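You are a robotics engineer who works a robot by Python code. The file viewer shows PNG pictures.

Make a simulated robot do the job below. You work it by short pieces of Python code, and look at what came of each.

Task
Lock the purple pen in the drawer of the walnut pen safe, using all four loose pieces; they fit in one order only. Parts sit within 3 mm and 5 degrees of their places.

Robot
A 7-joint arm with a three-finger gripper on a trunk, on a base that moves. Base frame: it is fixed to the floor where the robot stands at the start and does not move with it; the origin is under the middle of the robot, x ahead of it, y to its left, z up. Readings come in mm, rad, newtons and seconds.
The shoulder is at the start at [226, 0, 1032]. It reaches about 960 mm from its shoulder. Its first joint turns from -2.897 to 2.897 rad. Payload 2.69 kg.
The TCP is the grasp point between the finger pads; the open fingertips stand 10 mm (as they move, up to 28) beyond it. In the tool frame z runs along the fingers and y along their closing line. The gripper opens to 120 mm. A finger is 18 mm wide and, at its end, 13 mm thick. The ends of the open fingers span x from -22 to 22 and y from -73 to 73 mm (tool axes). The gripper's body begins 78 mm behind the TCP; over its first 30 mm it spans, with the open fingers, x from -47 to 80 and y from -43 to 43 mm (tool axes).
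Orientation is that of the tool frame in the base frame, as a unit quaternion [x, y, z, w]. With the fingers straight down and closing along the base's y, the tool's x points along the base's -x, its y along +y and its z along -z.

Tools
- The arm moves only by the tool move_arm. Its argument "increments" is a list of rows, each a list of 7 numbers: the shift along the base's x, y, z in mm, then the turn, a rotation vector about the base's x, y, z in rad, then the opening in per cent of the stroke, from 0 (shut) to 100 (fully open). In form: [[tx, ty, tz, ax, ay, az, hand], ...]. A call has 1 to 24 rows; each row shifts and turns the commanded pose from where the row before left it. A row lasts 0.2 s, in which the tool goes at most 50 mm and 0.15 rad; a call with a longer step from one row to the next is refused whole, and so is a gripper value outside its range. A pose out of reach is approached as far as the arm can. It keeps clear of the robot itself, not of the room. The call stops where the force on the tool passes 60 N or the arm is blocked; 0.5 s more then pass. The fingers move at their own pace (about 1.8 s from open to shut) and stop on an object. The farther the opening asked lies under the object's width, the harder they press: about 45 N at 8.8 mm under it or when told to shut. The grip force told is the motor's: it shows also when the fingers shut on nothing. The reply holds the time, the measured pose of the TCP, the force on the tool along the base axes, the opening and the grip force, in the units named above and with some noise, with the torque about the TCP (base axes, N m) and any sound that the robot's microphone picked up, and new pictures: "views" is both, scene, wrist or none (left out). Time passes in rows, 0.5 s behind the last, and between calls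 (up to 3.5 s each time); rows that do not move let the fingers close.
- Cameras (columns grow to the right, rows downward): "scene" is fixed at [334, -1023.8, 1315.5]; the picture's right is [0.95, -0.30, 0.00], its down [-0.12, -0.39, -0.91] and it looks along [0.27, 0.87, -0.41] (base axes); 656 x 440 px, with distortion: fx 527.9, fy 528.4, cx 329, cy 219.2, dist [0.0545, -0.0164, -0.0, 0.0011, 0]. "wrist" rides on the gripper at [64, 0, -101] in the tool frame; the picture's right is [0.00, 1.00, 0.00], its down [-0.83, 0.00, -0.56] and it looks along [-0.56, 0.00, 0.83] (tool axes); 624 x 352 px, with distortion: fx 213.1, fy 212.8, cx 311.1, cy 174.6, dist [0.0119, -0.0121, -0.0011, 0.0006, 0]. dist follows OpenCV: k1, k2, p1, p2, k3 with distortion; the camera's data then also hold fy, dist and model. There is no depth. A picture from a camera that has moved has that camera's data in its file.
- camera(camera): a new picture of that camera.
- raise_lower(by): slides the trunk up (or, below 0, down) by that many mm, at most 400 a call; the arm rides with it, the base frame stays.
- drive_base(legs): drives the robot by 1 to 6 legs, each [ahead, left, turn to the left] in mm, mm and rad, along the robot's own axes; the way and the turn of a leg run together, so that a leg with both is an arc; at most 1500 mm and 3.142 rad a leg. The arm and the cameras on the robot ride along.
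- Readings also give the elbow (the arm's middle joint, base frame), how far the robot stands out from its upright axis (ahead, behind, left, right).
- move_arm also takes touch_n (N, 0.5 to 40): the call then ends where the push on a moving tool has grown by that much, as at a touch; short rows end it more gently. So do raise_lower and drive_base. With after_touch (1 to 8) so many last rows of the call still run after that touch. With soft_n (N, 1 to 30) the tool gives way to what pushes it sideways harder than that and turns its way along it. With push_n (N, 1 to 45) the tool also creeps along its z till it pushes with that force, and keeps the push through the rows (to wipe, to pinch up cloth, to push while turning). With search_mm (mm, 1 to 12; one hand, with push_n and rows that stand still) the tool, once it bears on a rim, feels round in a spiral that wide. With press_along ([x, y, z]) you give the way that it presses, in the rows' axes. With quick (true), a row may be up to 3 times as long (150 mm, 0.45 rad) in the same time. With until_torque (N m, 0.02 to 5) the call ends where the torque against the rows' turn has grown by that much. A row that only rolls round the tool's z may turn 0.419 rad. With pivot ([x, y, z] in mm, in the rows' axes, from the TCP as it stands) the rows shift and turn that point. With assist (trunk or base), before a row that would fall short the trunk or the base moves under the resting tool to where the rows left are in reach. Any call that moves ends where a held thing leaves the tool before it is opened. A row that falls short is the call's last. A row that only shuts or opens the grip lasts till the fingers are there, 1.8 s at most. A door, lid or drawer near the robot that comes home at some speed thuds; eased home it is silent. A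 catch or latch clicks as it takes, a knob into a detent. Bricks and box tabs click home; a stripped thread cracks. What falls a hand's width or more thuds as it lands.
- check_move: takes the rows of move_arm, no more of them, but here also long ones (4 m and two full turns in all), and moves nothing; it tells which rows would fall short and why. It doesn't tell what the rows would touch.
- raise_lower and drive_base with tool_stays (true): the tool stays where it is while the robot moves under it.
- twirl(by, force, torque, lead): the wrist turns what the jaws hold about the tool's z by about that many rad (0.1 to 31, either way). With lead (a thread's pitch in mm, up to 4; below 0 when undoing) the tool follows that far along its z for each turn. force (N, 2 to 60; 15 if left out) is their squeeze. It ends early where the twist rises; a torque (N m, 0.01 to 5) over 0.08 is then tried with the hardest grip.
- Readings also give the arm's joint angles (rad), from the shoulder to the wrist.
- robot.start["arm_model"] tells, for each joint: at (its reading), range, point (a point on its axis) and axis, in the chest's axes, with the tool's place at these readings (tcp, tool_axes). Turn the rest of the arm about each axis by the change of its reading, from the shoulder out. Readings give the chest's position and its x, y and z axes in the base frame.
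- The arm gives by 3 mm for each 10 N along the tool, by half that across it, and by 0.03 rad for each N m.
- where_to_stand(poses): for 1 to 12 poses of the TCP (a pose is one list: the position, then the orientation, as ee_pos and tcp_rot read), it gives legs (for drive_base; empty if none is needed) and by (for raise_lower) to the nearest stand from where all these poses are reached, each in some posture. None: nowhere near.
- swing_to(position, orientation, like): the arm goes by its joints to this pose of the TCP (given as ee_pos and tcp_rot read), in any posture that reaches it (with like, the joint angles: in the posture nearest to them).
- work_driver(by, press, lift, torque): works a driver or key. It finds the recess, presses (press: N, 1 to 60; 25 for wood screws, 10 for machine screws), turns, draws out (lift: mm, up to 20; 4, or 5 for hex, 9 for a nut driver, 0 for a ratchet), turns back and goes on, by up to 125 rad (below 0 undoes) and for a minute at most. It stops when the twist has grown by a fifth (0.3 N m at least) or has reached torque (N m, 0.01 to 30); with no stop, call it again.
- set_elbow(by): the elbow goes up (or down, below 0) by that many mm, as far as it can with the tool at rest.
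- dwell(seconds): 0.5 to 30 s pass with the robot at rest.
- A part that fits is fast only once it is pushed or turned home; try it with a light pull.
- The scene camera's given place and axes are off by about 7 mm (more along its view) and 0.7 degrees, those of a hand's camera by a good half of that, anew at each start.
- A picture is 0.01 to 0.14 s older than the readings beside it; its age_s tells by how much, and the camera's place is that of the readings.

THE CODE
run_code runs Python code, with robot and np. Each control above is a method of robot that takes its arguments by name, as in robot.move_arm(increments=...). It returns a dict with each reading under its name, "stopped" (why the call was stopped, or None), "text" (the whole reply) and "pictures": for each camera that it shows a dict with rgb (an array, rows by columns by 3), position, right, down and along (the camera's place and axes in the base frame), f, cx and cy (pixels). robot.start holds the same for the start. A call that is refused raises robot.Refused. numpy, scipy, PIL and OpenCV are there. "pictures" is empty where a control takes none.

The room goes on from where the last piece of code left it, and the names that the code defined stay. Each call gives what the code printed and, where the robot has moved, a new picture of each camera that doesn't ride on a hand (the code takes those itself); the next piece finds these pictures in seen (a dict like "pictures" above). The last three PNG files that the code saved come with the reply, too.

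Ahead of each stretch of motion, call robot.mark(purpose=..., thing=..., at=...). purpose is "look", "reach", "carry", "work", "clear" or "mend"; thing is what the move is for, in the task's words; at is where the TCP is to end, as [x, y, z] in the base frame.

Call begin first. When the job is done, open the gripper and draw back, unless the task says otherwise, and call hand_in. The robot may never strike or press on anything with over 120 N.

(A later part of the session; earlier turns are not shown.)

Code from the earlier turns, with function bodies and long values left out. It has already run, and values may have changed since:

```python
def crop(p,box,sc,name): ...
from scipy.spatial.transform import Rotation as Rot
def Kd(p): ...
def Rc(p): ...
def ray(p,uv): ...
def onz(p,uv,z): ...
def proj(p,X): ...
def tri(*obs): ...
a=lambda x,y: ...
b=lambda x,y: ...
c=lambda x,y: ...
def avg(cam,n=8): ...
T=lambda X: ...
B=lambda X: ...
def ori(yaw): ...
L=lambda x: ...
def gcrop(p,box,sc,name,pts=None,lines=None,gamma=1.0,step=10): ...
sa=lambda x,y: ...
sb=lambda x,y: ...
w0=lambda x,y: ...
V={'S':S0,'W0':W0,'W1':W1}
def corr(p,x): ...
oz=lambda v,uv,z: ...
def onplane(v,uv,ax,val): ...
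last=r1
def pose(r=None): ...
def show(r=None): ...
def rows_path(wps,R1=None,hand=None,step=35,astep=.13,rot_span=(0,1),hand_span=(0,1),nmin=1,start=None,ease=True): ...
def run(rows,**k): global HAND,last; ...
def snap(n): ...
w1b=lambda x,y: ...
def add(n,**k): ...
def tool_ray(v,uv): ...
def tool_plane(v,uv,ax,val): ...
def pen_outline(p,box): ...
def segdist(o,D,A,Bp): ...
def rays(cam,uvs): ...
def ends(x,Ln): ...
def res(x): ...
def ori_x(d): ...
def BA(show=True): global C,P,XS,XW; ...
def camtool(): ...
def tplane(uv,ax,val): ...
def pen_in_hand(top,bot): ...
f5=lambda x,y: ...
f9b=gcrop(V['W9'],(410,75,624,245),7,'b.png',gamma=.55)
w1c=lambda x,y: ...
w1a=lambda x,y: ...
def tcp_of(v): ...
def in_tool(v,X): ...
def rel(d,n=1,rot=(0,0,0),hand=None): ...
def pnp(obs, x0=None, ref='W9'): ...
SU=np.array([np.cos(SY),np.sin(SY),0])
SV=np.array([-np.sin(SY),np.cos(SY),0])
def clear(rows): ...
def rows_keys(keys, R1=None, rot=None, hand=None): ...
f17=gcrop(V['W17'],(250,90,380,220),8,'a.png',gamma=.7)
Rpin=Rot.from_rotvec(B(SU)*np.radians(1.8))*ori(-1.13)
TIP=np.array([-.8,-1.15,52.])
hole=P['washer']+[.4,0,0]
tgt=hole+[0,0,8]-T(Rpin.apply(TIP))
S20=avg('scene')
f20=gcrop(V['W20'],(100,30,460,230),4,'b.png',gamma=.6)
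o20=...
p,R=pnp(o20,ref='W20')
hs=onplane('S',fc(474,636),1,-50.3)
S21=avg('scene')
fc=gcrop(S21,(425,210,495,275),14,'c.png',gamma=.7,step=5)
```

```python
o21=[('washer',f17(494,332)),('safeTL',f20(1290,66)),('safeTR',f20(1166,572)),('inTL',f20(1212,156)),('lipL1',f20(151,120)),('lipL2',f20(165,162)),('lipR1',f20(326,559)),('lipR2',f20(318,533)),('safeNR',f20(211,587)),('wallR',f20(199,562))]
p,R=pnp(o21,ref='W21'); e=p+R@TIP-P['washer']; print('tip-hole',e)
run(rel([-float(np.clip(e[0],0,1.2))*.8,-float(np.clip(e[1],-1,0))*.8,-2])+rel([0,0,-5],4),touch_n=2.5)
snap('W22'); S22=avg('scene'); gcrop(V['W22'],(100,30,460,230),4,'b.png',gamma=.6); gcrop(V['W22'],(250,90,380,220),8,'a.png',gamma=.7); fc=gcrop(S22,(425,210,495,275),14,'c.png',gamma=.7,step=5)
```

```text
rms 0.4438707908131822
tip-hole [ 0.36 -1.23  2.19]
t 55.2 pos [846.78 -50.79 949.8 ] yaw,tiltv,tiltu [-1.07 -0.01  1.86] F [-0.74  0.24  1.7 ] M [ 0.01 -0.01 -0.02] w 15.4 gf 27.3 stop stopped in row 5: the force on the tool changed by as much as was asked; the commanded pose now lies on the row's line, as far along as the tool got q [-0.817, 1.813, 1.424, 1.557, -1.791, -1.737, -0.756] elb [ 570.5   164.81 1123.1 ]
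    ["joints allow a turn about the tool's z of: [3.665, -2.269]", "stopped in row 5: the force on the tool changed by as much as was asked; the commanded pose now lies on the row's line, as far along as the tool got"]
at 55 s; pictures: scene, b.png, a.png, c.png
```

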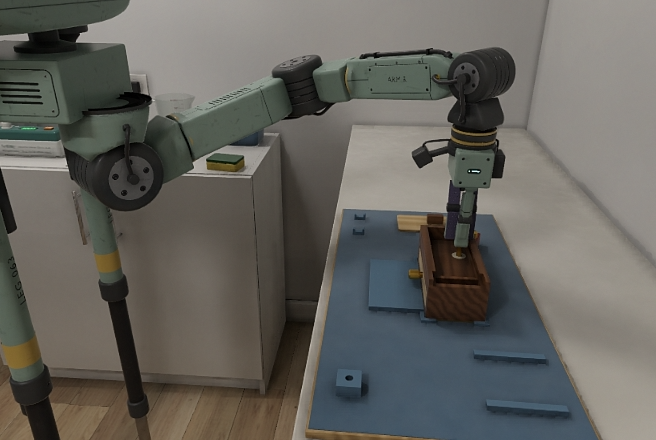

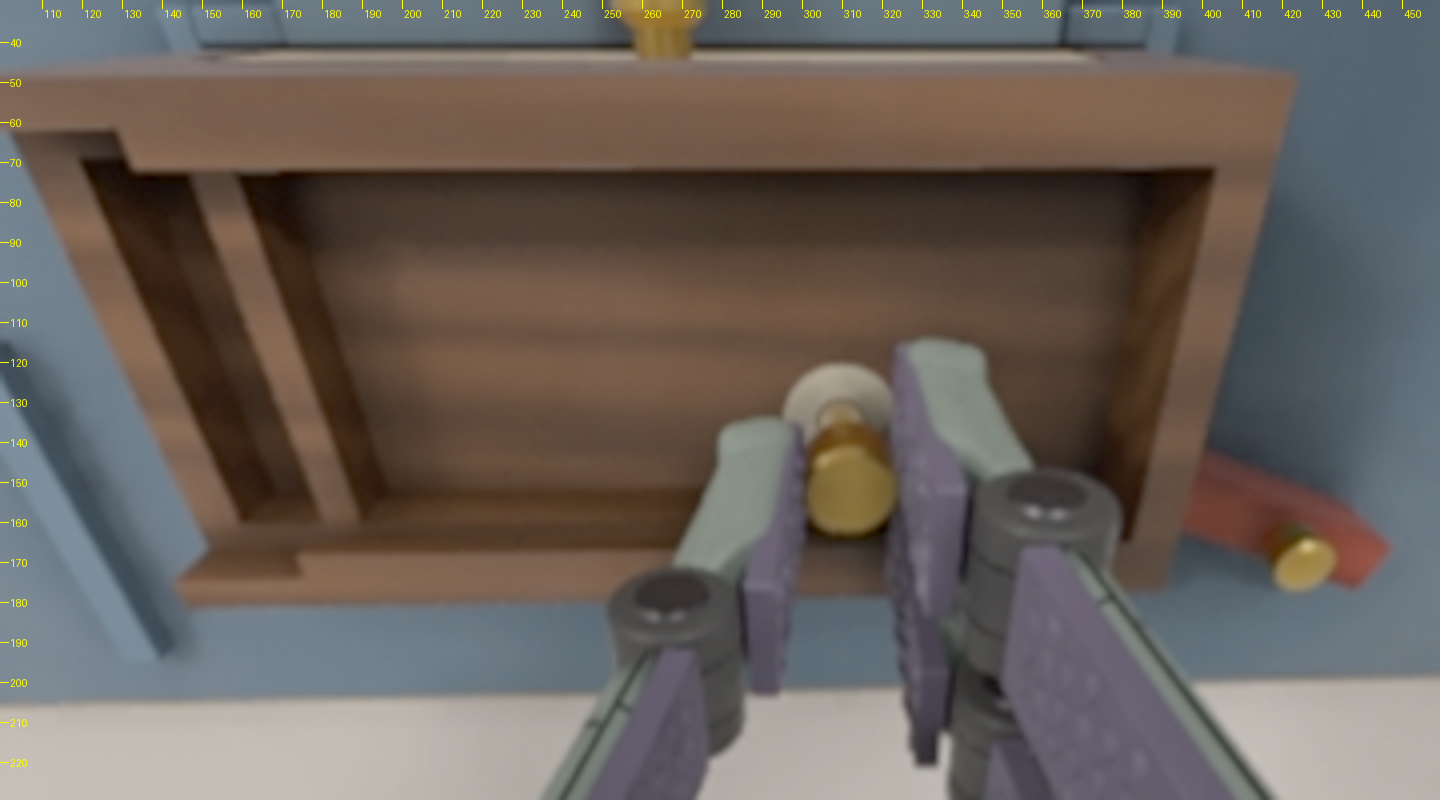

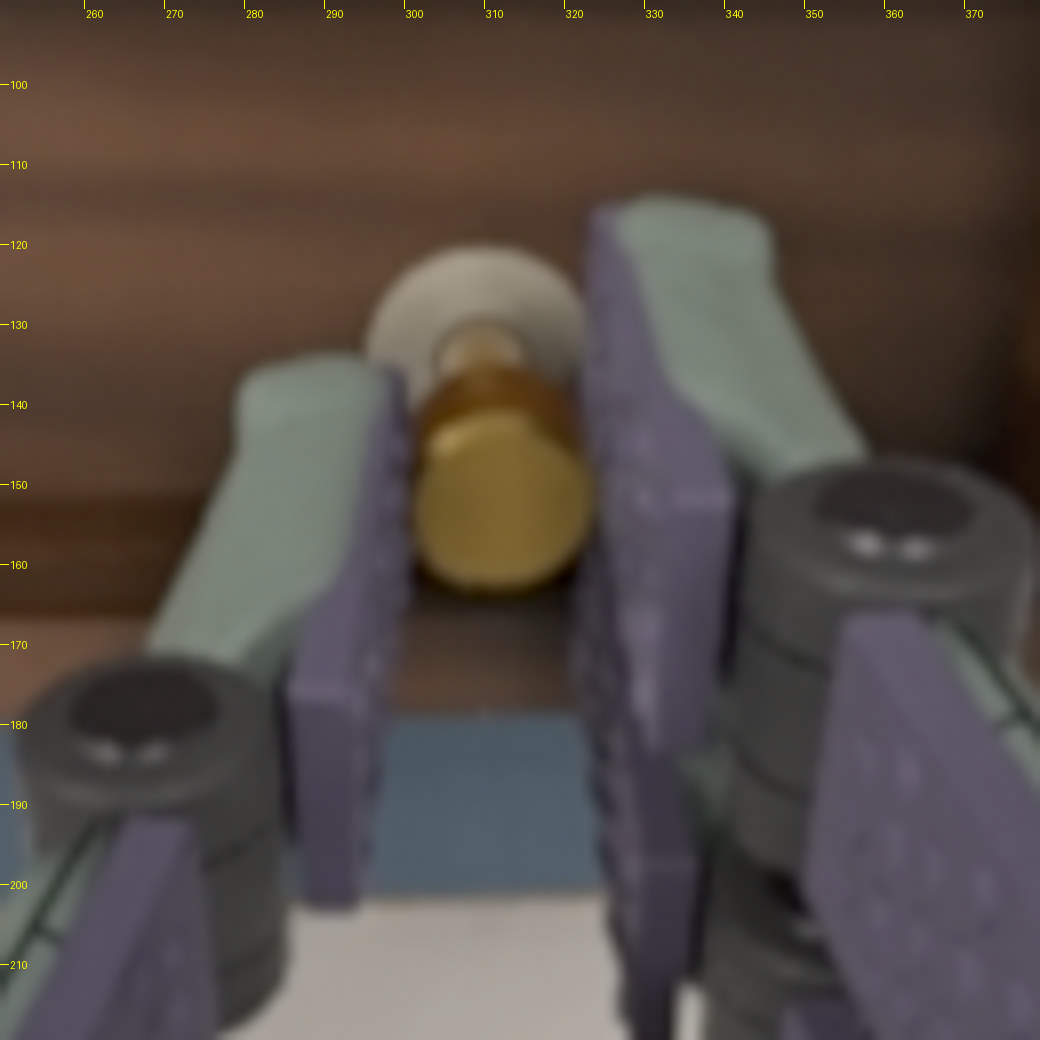

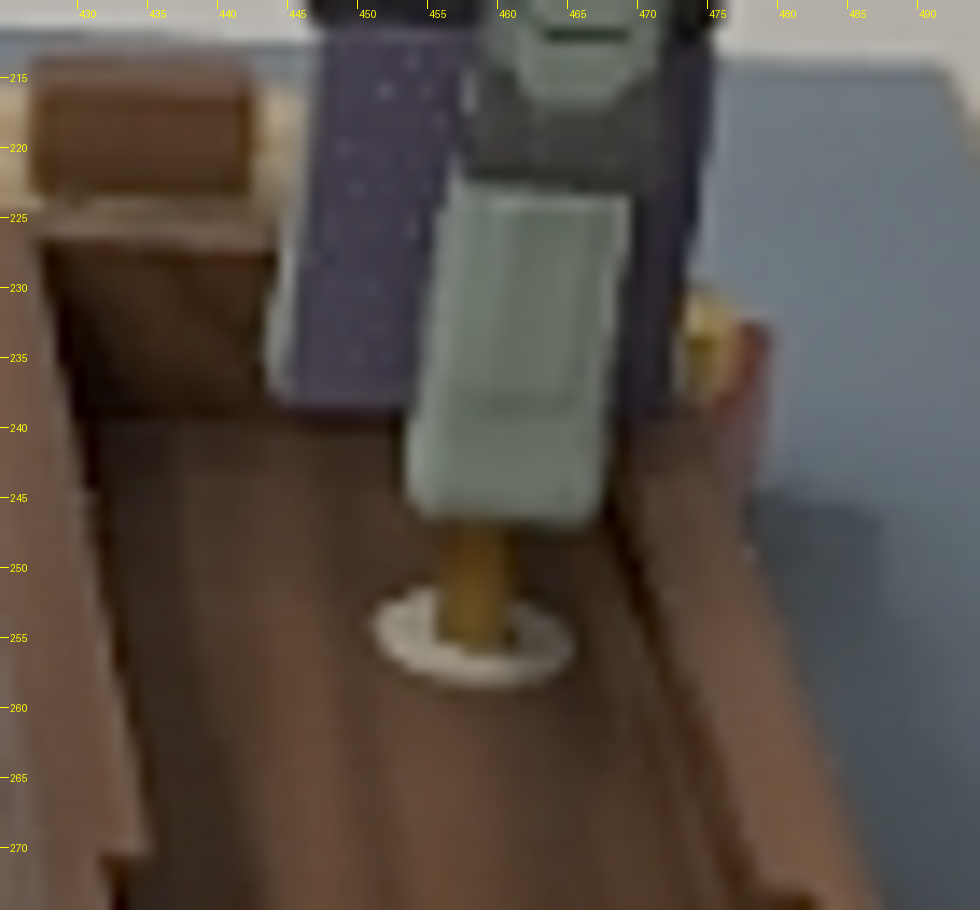

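```python
robot.mark(purpose='clear',thing='brass pin',at=L(last['ee_pos']))
run(rel([0,0,0],hand=16.5))
snap('W23'); S23=avg('scene'); gcrop(V['W23'],(100,30,460,230),4,'b.png',gamma=.6); gcrop(V['W23'],(250,90,380,220),8,'a.png',gamma=.7); fc=gcrop(S23,(425,210,495,275),14,'c.png',gamma=.7,step=5)
```

```text
t 55.8 pos [846.73 -50.92 950.1 ] yaw,tiltv,tiltu [-1.07 -0.01  1.86] F [ 0.34 -0.04  0.78] M [-0.04  0.    0.  ] w 19.3 gf 0.1 stop None q [-0.817, 1.813, 1.424, 1.557, -1.791, -1.737, -0.757] elb [ 570.5   164.81 1123.1 ]
    ["joints allow a turn about the tool's z of: [3.665, -2.269]"]
at 56 s; pictures: scene, b.png, a.png, c.png
```

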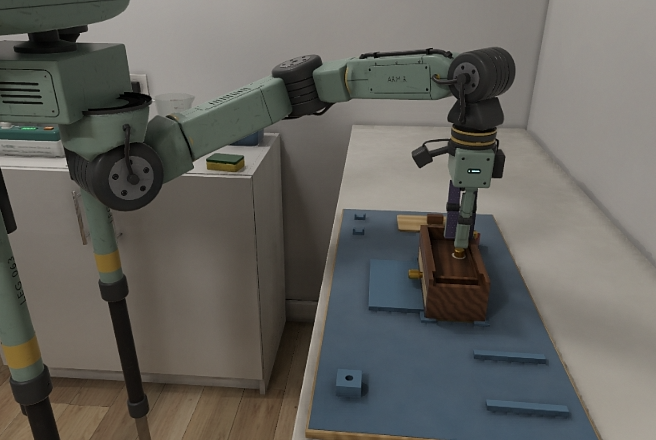

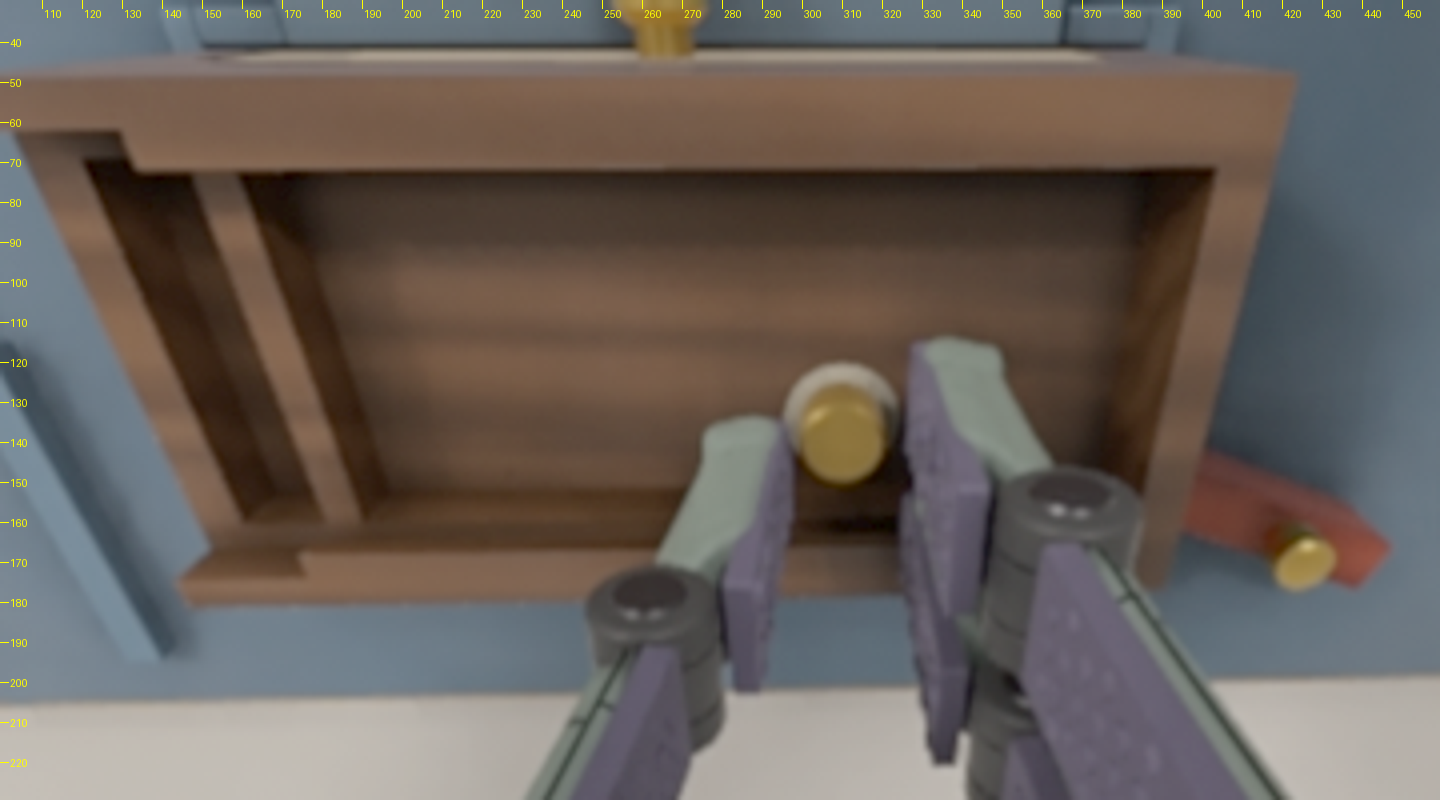

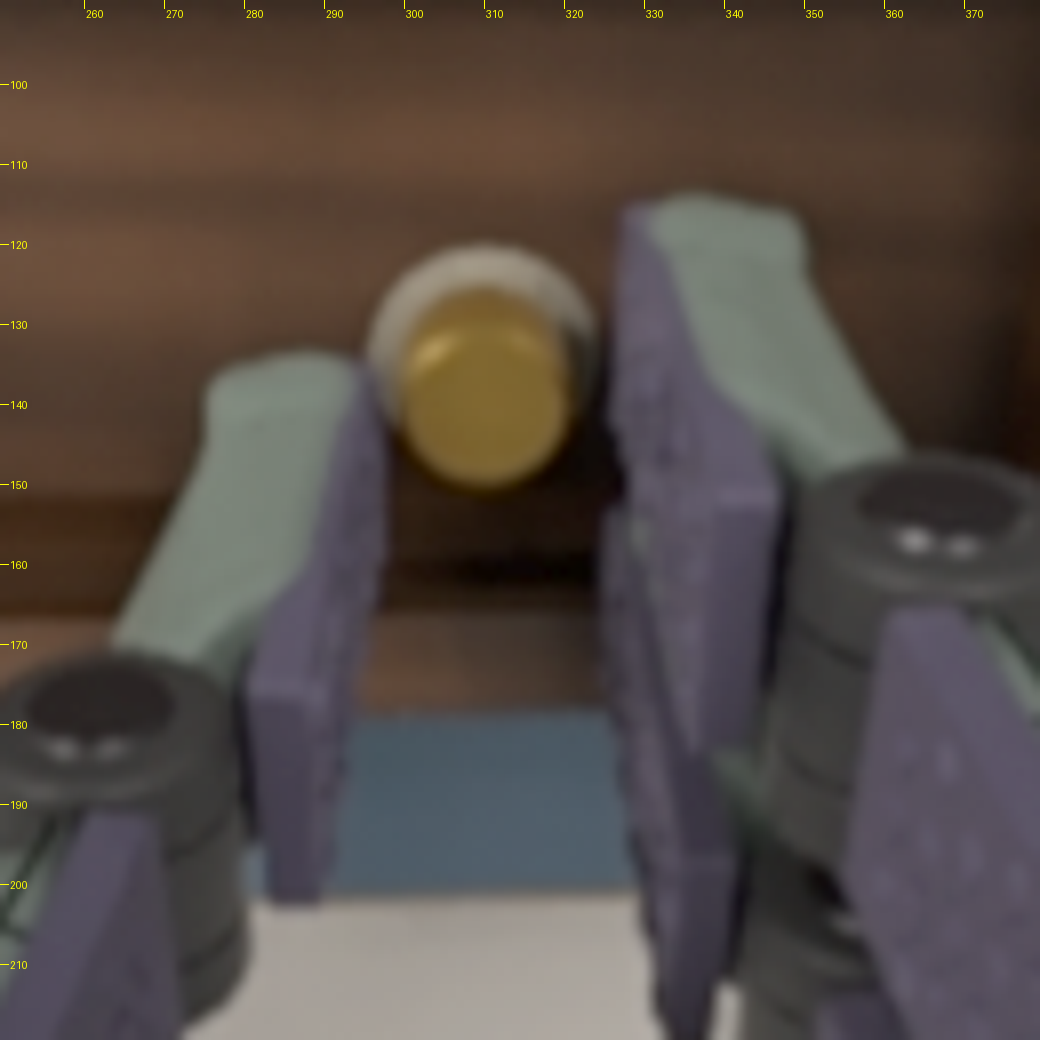

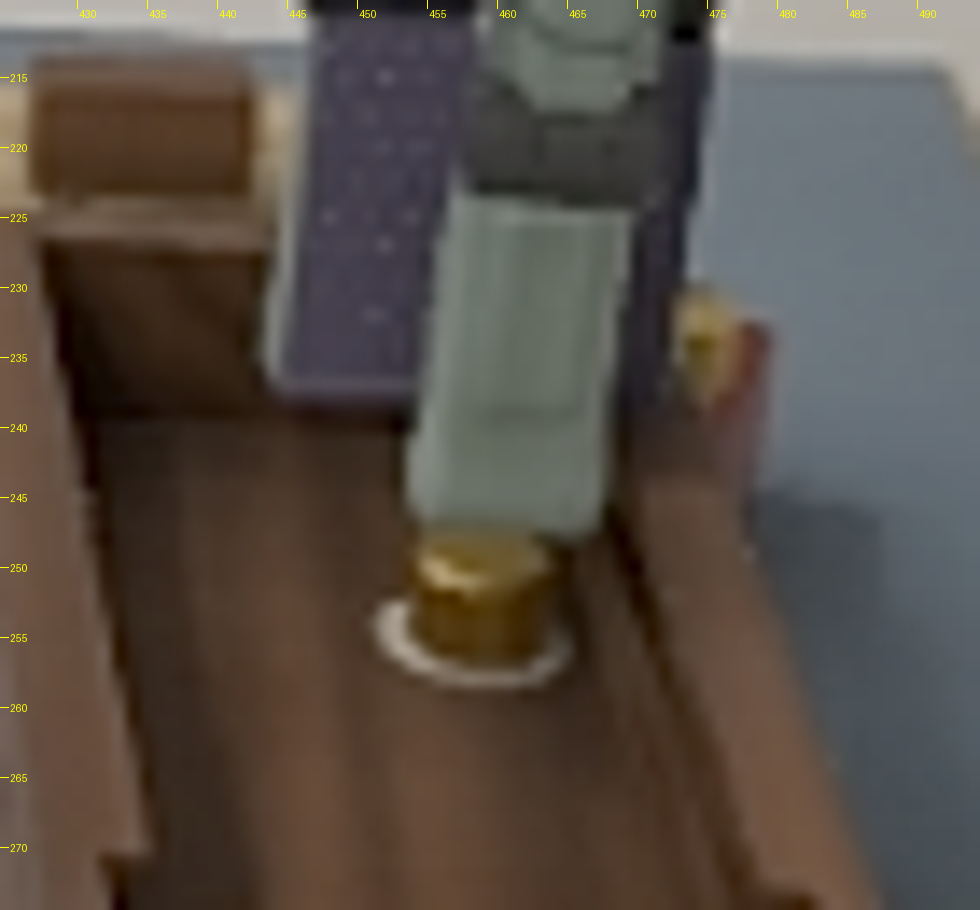

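```python
print('pin top',T(tri((C['W23'],f17(487,405)),(C['S'],fc(487,553)))[0]))
robot.mark(purpose='reach',thing='sliding lid',at=L(B([835.3,159.4,888])))
run(rows_path([(846,-42,975),(836,150,965),(835.3,159.4,914)],ori(-.1),hand=24,step=36,hand_span=(.1,1)))
snap('W24'); f24=gcrop(V['W24'],(60,0,420,260),4,'a.png',gamma=.7)
```

```text
pin top [848.2  -49.17 910.62]
t 58.1 pos [834.82 161.16 913.3 ] yaw,tiltv,tiltu [-0.01  0.29  0.29] F [-0.07 -0.35  0.7 ] M [ 0.03  0.   -0.02] w 29.1 gf 0.1 stop None q [-1.129, 1.716, 1.436, 1.445, -1.698, -1.726, -0.337] elb [ 491.8   246.16 1090.5 ]
    ["joints allow a turn about the tool's z of: [3.316, -2.618]"]
at 58 s; pictures: scene, a.png
```

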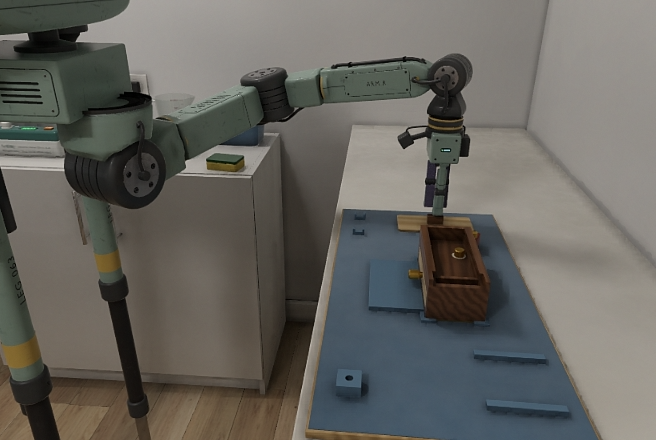

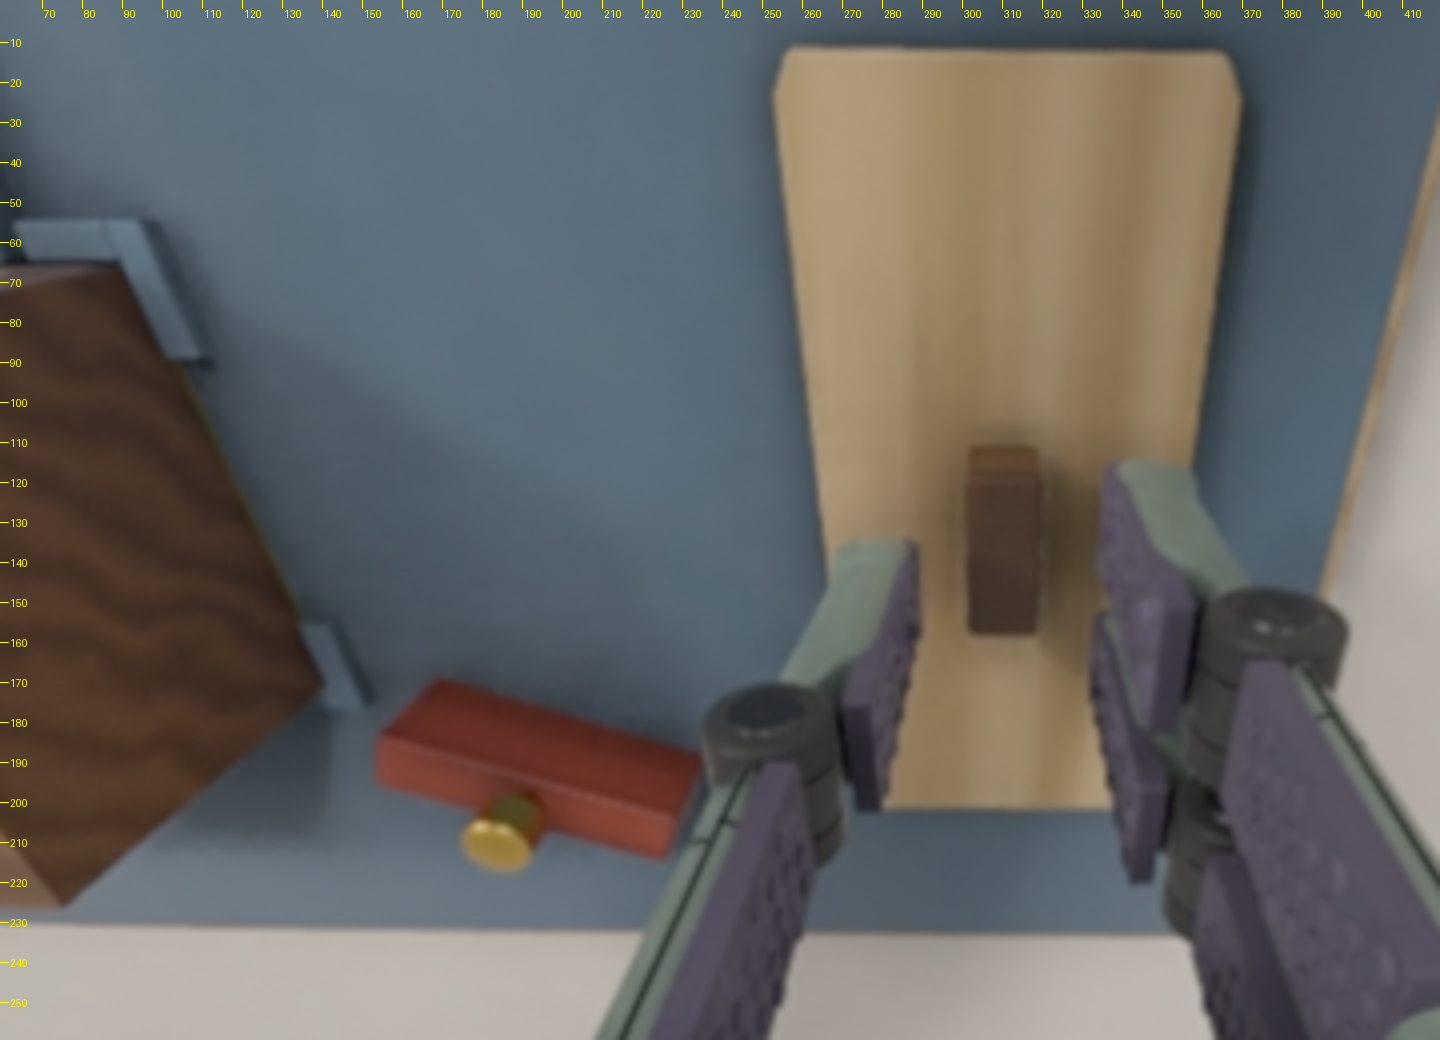

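```python
add('lh1',W24=f24(1043,475));add('lh4',W24=f24(964,474));add('lh2',W24=f24(1038,635));add('lh3',W24=f24(968,634));add('lidA',W24=f24(1249,51));add('lidD',W24=f24(767,46))
add('keytop',W24=f24(496,846));add('keyA',W24=f24(665,862));add('keyC',W24=f24(675,818));add('keyB',W24=f24(376,782));add('keyD',W24=f24(375,737));add('keyBb',W24=f24(440,676));add('safeTR',W24=f24(64,908))
BA(show=['lidA','lidB','lidC','lidD','lh1','lh2','lh3','lh4','keytop','keyA','keyB','keyC','keyD','keyAb','keyBb','wallL','wallR','lipL1','lipL2','lipR1','lipR2','ks2','ks3','ks4','inTL','inTR','safeTL','safeTR','safeNL','safeNR']); CT=camtool(); print(CT['position'],tcp_of('W24')[0])
for n in('lh1','lh2','lh3','lh4','lidA','lidB','lidC','lidD'): print(n,in_tool('W24',P[n]))
w2b=lambda x,y:(380+x/6-.5,30+y/6-.5)
print([oz('W2',w2b(*q),858.6)[:2] for q in[(170,138),(222,110),(1212,123),(1243,153),(985,598),(945,616),(102,622),(69,603)]])
print('groove',[onplane('W9',f9b(*q),0,864.4) for q in[(330,997),(383,1074),(600,1000)]],[onplane('W9',f9b(*q),0,859.3) for q in[(607,1008),(635,1038),(423,962)]])
```

```text
scene [-0.37  3.66  6.83] [-0.34  0.4  -0.11] wrist [-0.62  0.19 -1.96] [-0.34  0.21  0.06]
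safeTL [789.63  10.74 923.11] {'S': 0.4, 'W0': 0.2, 'W1': 0.5, 'W5': 0.4, 'W7': 0.2, 'W8': 0.4, 'W20': 0.2}
safeTR [873.32   9.66 923.26] {'S': 0.3, 'W0': 0.5, 'W1': 0.7, 'W2': 0.4, 'W4': 0.4, 'W5': 0.4, 'W7': 0.1, 'W8': 0.4, 'W20': 0.3, 'W24': 0.4}
safeNL [ 786.35 -169.01  923.17] {'S': 0.3, 'W1': 0.3, 'W9': 0.3, 'W13': 0.2, 'W14': 0.1}
keytop [891.01  57.17 890.46] {'W0': 0.8, 'W1': 0.2, 'W2': 0.1, 'W3': 0.4, 'W4': 0.1, 'W5': 0.4, 'W7': 0.3, 'W8': 0.2, 'W20': 0.6, 'W24': 0.2}
lidA [761.02 194.74 859.27] {'W2': 0.3, 'W1': 0.5, 'S': 0.2, 'W3': 0.6, 'W24': 0.4}
lidB [908.96 194.32 858.7 ] {'W2': 0.1, 'W1': 0.4, 'S': 0.2, 'W4': 0.2}
lidC [907.85 123.44 859.49] {'W2': 0.1, 'W1': 0.7, 'W3': 0.1, 'W4': 0.4}
lidD [760.73 124.02 859.04] {'W2': 0.3, 'W1': 0.9, 'W0': 0.2, 'W3': 0.4, 'W4': 0.8, 'W24': 0.1}
lh1 [819.15 165.49 876.39] {'W2': 0.2, 'S': 0.6, 'W3': 0.1, 'W4': 0.5, 'W24': 0.2}
lh2 [849.8  165.44 876.61] {'W2': 0.2, 'S': 0.5, 'W1': 0.2, 'W3': 0.2, 'W4': 0.2, 'W24': 0.2}
lh3 [850.06 152.41 876.42] {'W2': 0.2, 'W1': 0.2, 'W3': 0.4, 'W4': 0.5, 'W24': 0.3}
keyA [907.21  82.99 877.61] {'W2': 0.2, 'W1': 0.6, 'W3': 0.3, 'W4': 0.2, 'W7': 0.6, 'W20': 1.2, 'W24': 0.8}
keyB [885.72  27.13 877.3 ] {'W2': 0.5, 'W1': 0.7, 'W3': 0.0, 'W4': 0.2, 'W5': 0.2, 'W7': 0.2, 'W24': 0.5}
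keyAb [896.31  87.6  853.86] {'W2': 0.3, 'W1': 0.1, 'W3': 0.1, 'W4': 0.2, 'W5': 0.2, 'W7': 0.0}
keyBb [874.54  31.56 853.14] {'W2': 0.2, 'W1': 0.7, 'W3': 0.0, 'W4': 0.6, 'W5': 0.2, 'W7': 0.2, 'W24': 0.4}
lh4 [818.81 152.73 877.21] {'W3': 0.4, 'W4': 0.1, 'W24': 0.7}
keyC [896.22  87.54 876.34] {'W3': 0.2, 'W5': 0.1, 'W7': 0.5, 'W20': 0.4, 'W24': 0.3}
keyD [873.85  31.85 876.68] {'W3': 1.0, 'W4': 0.6, 'W5': 0.7, 'W7': 0.7, 'W24': 0.5}
inTR [861.95   1.26 923.48] {'W7': 0.3, 'W5': 0.2, 'S': 0.4, 'W8': 0.4}
inTL [800.93   2.4  923.53] {'W7': 1.1, 'W5': 0.2, 'S': 0.3, 'W8': 0.3, 'W20': 0.1}
safeNR [ 869.85 -170.31  923.35] {'W9': 0.1, 'S': 0.2, 'W20': 0.1}
lipL1 [ 792.93 -145.57  923.39] {'W9': 0.2, 'S': 0.2, 'W1': 0.5, 'W13': 0.1, 'W14': 0.2, 'W20': 0.3}
lipL2 [ 797.8  -145.59  923.33] {'W9': 0.1, 'S': 0.1, 'W1': 0.8, 'W13': 0.3, 'W14': 0.2, 'W20': 1.0}
lipR1 [ 864.36 -146.94  923.34] {'W9': 0.1, 'S': 0.2, 'W20': 0.1}
lipR2 [ 859.22 -146.88  923.29] {'W9': 0.4, 'S': 0.2, 'W20': 0.3}
wallR [ 864.21 -170.31  923.13] {'W9': 0.1, 'S': 0.4, 'W20': 0.2}
ks3 [ 858.95 -161.91  912.5 ] {'W9': 0.1, 'S': 0.3, 'W20': 0.1}
ks2 [ 859.04 -147.18  912.89] {'W9': 0.4, 'S': 0.4, 'W13': 0.5, 'W20': 0.1}
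wallL [ 792.66 -169.01  923.12] {'W13': 0.2, 'W9': 0.1, 'W14': 0.1}
ks4 [ 797.67 -160.9   911.9 ] {'W20': 0.2, 'S': 0.9}
W0 vs reported cam [-1.14 -0.03  0.32] in tool by move reading [  64.2    -1.81 -104.29]
W1 vs reported cam [-0.25  0.04  0.44] in tool by move reading [  65.85   -2.18 -103.57]
W2 vs reported cam [ 0.15 -0.21 -0.24] in tool by move reading [  65.28   -2.11 -104.33]
W3 vs reported cam [ 0.86 -0.5  -0.75] in tool by move reading [  65.52   -1.45 -103.53]
W4 vs reported cam [ 0.55  0.08 -0.02] in tool by move reading [  64.24   -1.38 -103.76]
W5 vs reported cam [-0.95 -0.39  0.02] in tool by move reading [  64.88   -0.13 -104.13]
W6 vs reported cam [ 0. -0. -0.] in tool by move reading [  64.76   -1.21 -102.94]
W7 vs reported cam [-0.65  0.96  0.34] in tool by move reading [  65.77   -2.34 -104.1 ]
W8 vs reported cam [ 0.08 -0.29 -0.56] in tool by move reading [  65.98   -1.25 -103.38]
W9 vs reported cam [-0.42  0.79  0.41] in tool by move reading [  66.55   -1.   -104.23]
W10 vs reported cam [0.01 0.   1.09] in tool by move reading [  64.68   -1.37 -104.01]
W11 vs reported cam [0. 0. 0.] in tool by move reading [  65.79   -2.48 -103.73]
W12 vs reported cam [0. 0. 0.] in tool by move reading [  65.67   -0.44 -103.45]
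W13 vs reported cam [1.4  0.71 0.03] in tool by move reading [  65.53   -0.37 -103.38]
W14 vs reported cam [-0.53 -0.72  1.45] in tool by move reading [  66.08   -0.69 -105.01]
W15 vs reported cam [0. 0. 0.] in tool by move reading [  66.12   -1.49 -105.02]
W16 vs reported cam [0. 0. 0.] in tool by move reading [  65.31   -1.55 -103.27]
W17 vs reported cam [ 0.45 -0.06 -0.46] in tool by move reading [  65.97   -1.08 -102.61]
W18 vs reported cam [0. 0. 0.] in tool by move reading [  66.27   -2.68 -104.53]
W19 vs reported cam [-0.7   0.25 -0.66] in tool by move reading [  66.21    0.39 -104.39]
W20 vs reported cam [-0.04 -1.35 -0.78] in tool by move reading [  66.86   -1.45 -104.6 ]
W21 vs reported cam [ 0. -0.  0.] in tool by move reading [  66.27   -2.5  -103.42]
W22 vs reported cam [0. 0. 0.] in tool by move reading [  65.19    0.55 -103.02]
W23 vs reported cam [0. 0. 0.] in tool by move reading [  65.28    0.51 -102.92]
W24 vs reported cam [ 1.14  0.56 -0.08] in tool by move reading [  64.87   -2.33 -103.65]
[  65.57   -1.27 -103.81] [835.58 159.81 913.17]
lh1 [16.27  5.56 36.86]
lh2 [-14.37   5.54  36.51]
lh3 [-14.64  -7.49  36.67]
lh4 [16.6  -7.19 36.01]
lidA [74.36 34.72 54.32]
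lidB [-73.58  34.42  54.25]
lidC [-72.53 -36.46  53.27]
lidD [ 74.58 -36.    54.36]
[array([761.14, 191.73]), array([767.15, 194.85]), array([902.01, 194.16]), array([909.02, 190.72]), array([908.71, 126.06]), array([903.83, 122.98]), array([766.91, 123.5 ]), array([760.92, 126.83])]
groove [array([ 864.4 , -169.54,  912.04]), array([ 864.4 , -170.25,  922.99]), array([ 864.4 , -141.21,  913.55])] [array([ 859.3 , -147.  ,  919.46]), array([ 859.3 , -147.12,  923.61]), array([ 859.3 , -161.48,  912.15])]
at 58 s; pictures: none, as the robot has not moved
```

```python
robot.mark(purpose='reach',thing='sliding lid',at=L(B([834.6,159,888])))
run(rel([-.9,-.7,-10])+rel([0,0,-14.5],2)+rel([0,0,0])+rel([0,0,0],hand=2))
if not last['stopped'] and 10<last['width']<16:
    robot.mark(purpose='carry',thing='sliding lid',at=L(B([827,-230,948])))
    run(rows_path([T(last['ee_pos'])+[0,0,50]],step=18))
snap('W25'); S25=avg('scene'); f25=gcrop(V['W25'],(200,0,420,260),5,'a.png',gamma=.7); fc=gcrop(S25,(385,160,495,240),10,'c.png',gamma=.7)
```

```text
t 60.0 pos [834.99 159.94 889.5 ] yaw,tiltv,tiltu [-0.01  0.29  0.29] F [0.19 0.02 0.01] M [-0.02 -0.04  0.  ] w 14.1 gf 36.6 stop None q [-1.14, 1.679, 1.456, 1.471, -1.665, -1.7, -0.346] elb [ 486.54  248.77 1074.1 ]
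    ["joints allow a turn about the tool's z of: [3.316, -2.618]"]
t 61.2 pos [833.49 158.04 938.6 ] yaw,tiltv,tiltu [-0.01  0.29  0.29] F [ 0.19  0.07 -1.1 ] M [-0.01  0.02  0.03] w 14.1 gf 44.8 stop None q [-1.126, 1.747, 1.405, 1.429, -1.724, -1.763, -0.335] elb [ 491.68  242.44 1099.7 ]
    ["joints allow a turn about the tool's z of: [3.316, -2.793]"]
at 61 s; pictures: scene, a.png, c.png
```

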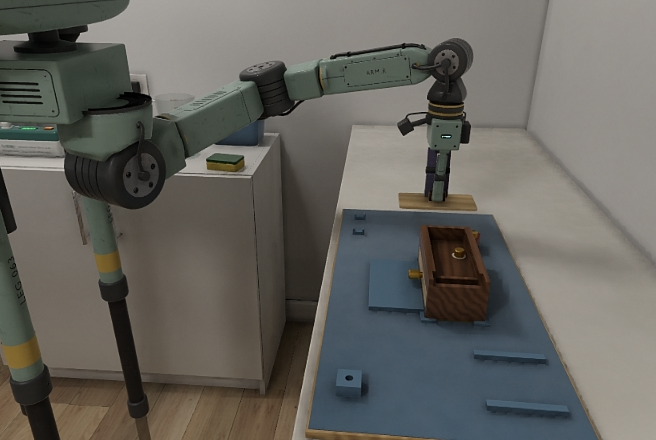

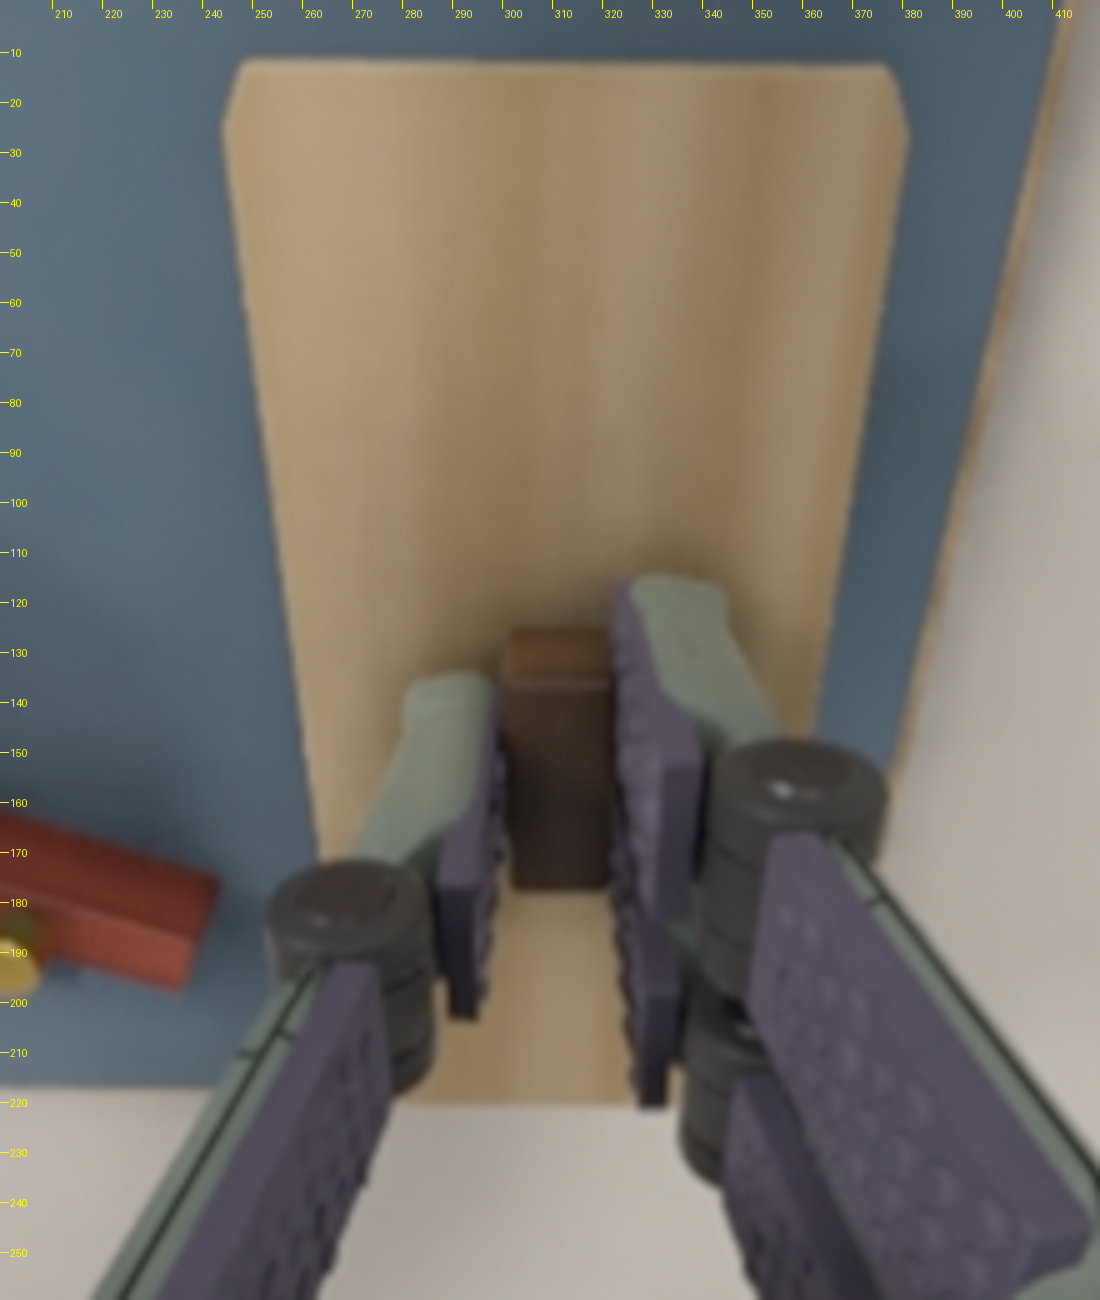

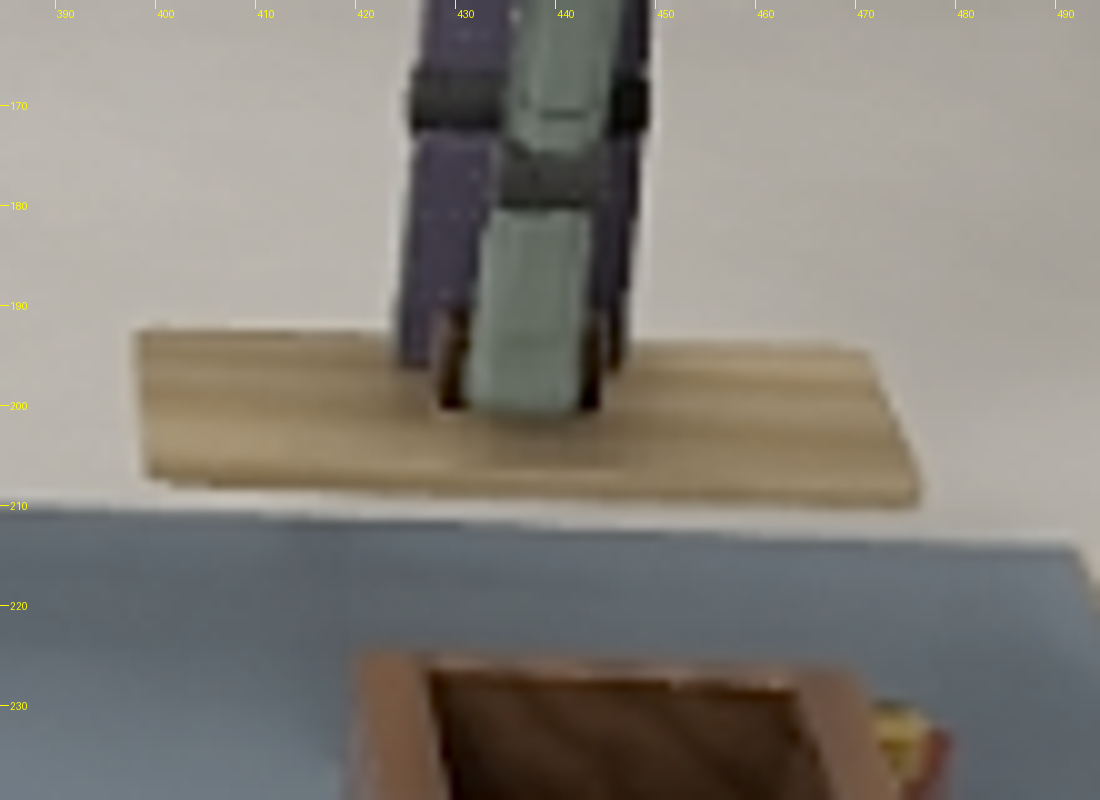

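```python
print([tplane(f25(*q),2,29.7) for q in[(221,130),(910,135),(318,850),(817,720),(243,59),(887,65),(520,1105)]])
ent=(P['wallL']+P['wallR'])/2+[.2,0,0]; print(ent)
Rlid=Rot.from_rotvec(B(SU)*np.radians(.25))*ori(-91.13)
tA=ent+SV*(18-73.5); tA[2]=966
robot.mark(purpose='carry',thing='sliding lid',at=L(B([827,-246,949])))
rows=rows_keys([(3,(834,105,982)),(12,(828,-205,984)),(14,tA)],Rlid,(0,13)); print(max(np.linalg.norm(r_[:3]) for r_ in rows))
run(rows)
snap('W26'); S26=avg('scene'); f26=gcrop(V['W26'],(200,0,420,110),6.5,'a.png',gamma=.6); fc=gcrop(S26,(395,215,525,350),8,'c.png',gamma=.7); crop(V['W26'],(0,0,624,352),2,'b.png')
```

```text
[array([ 67.19, -35.34,  29.7 ]), array([67.12, 35.27, 29.7 ]), array([-20.38, -36.04,  29.7 ]), array([ 1.15, 35.19, 29.7 ]), array([ 73.  , -32.17,  29.7 ]), array([72.85, 31.89, 29.7 ]), array([-74.05,  -6.78,  29.7 ])]
[ 828.64 -169.66  923.12]
42.53975766259328
t 64.5 pos [ 828.87 -222.4   965.8 ] yaw,tiltv,tiltu [-91.26   0.41   0.01] F [ 0.04 -0.09 -0.4 ] M [ 0.01 -0.04  0.01] w 14.1 gf 44.6 stop None q [-0.483, 1.808, 1.386, 1.504, -1.805, -1.77, 0.52] elb [ 630.78   68.48 1124.8 ]
    ["joints allow a turn about the tool's z of: [2.443, -3.665]"]
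at 64 s; pictures: scene, a.png, c.png, b.png
```

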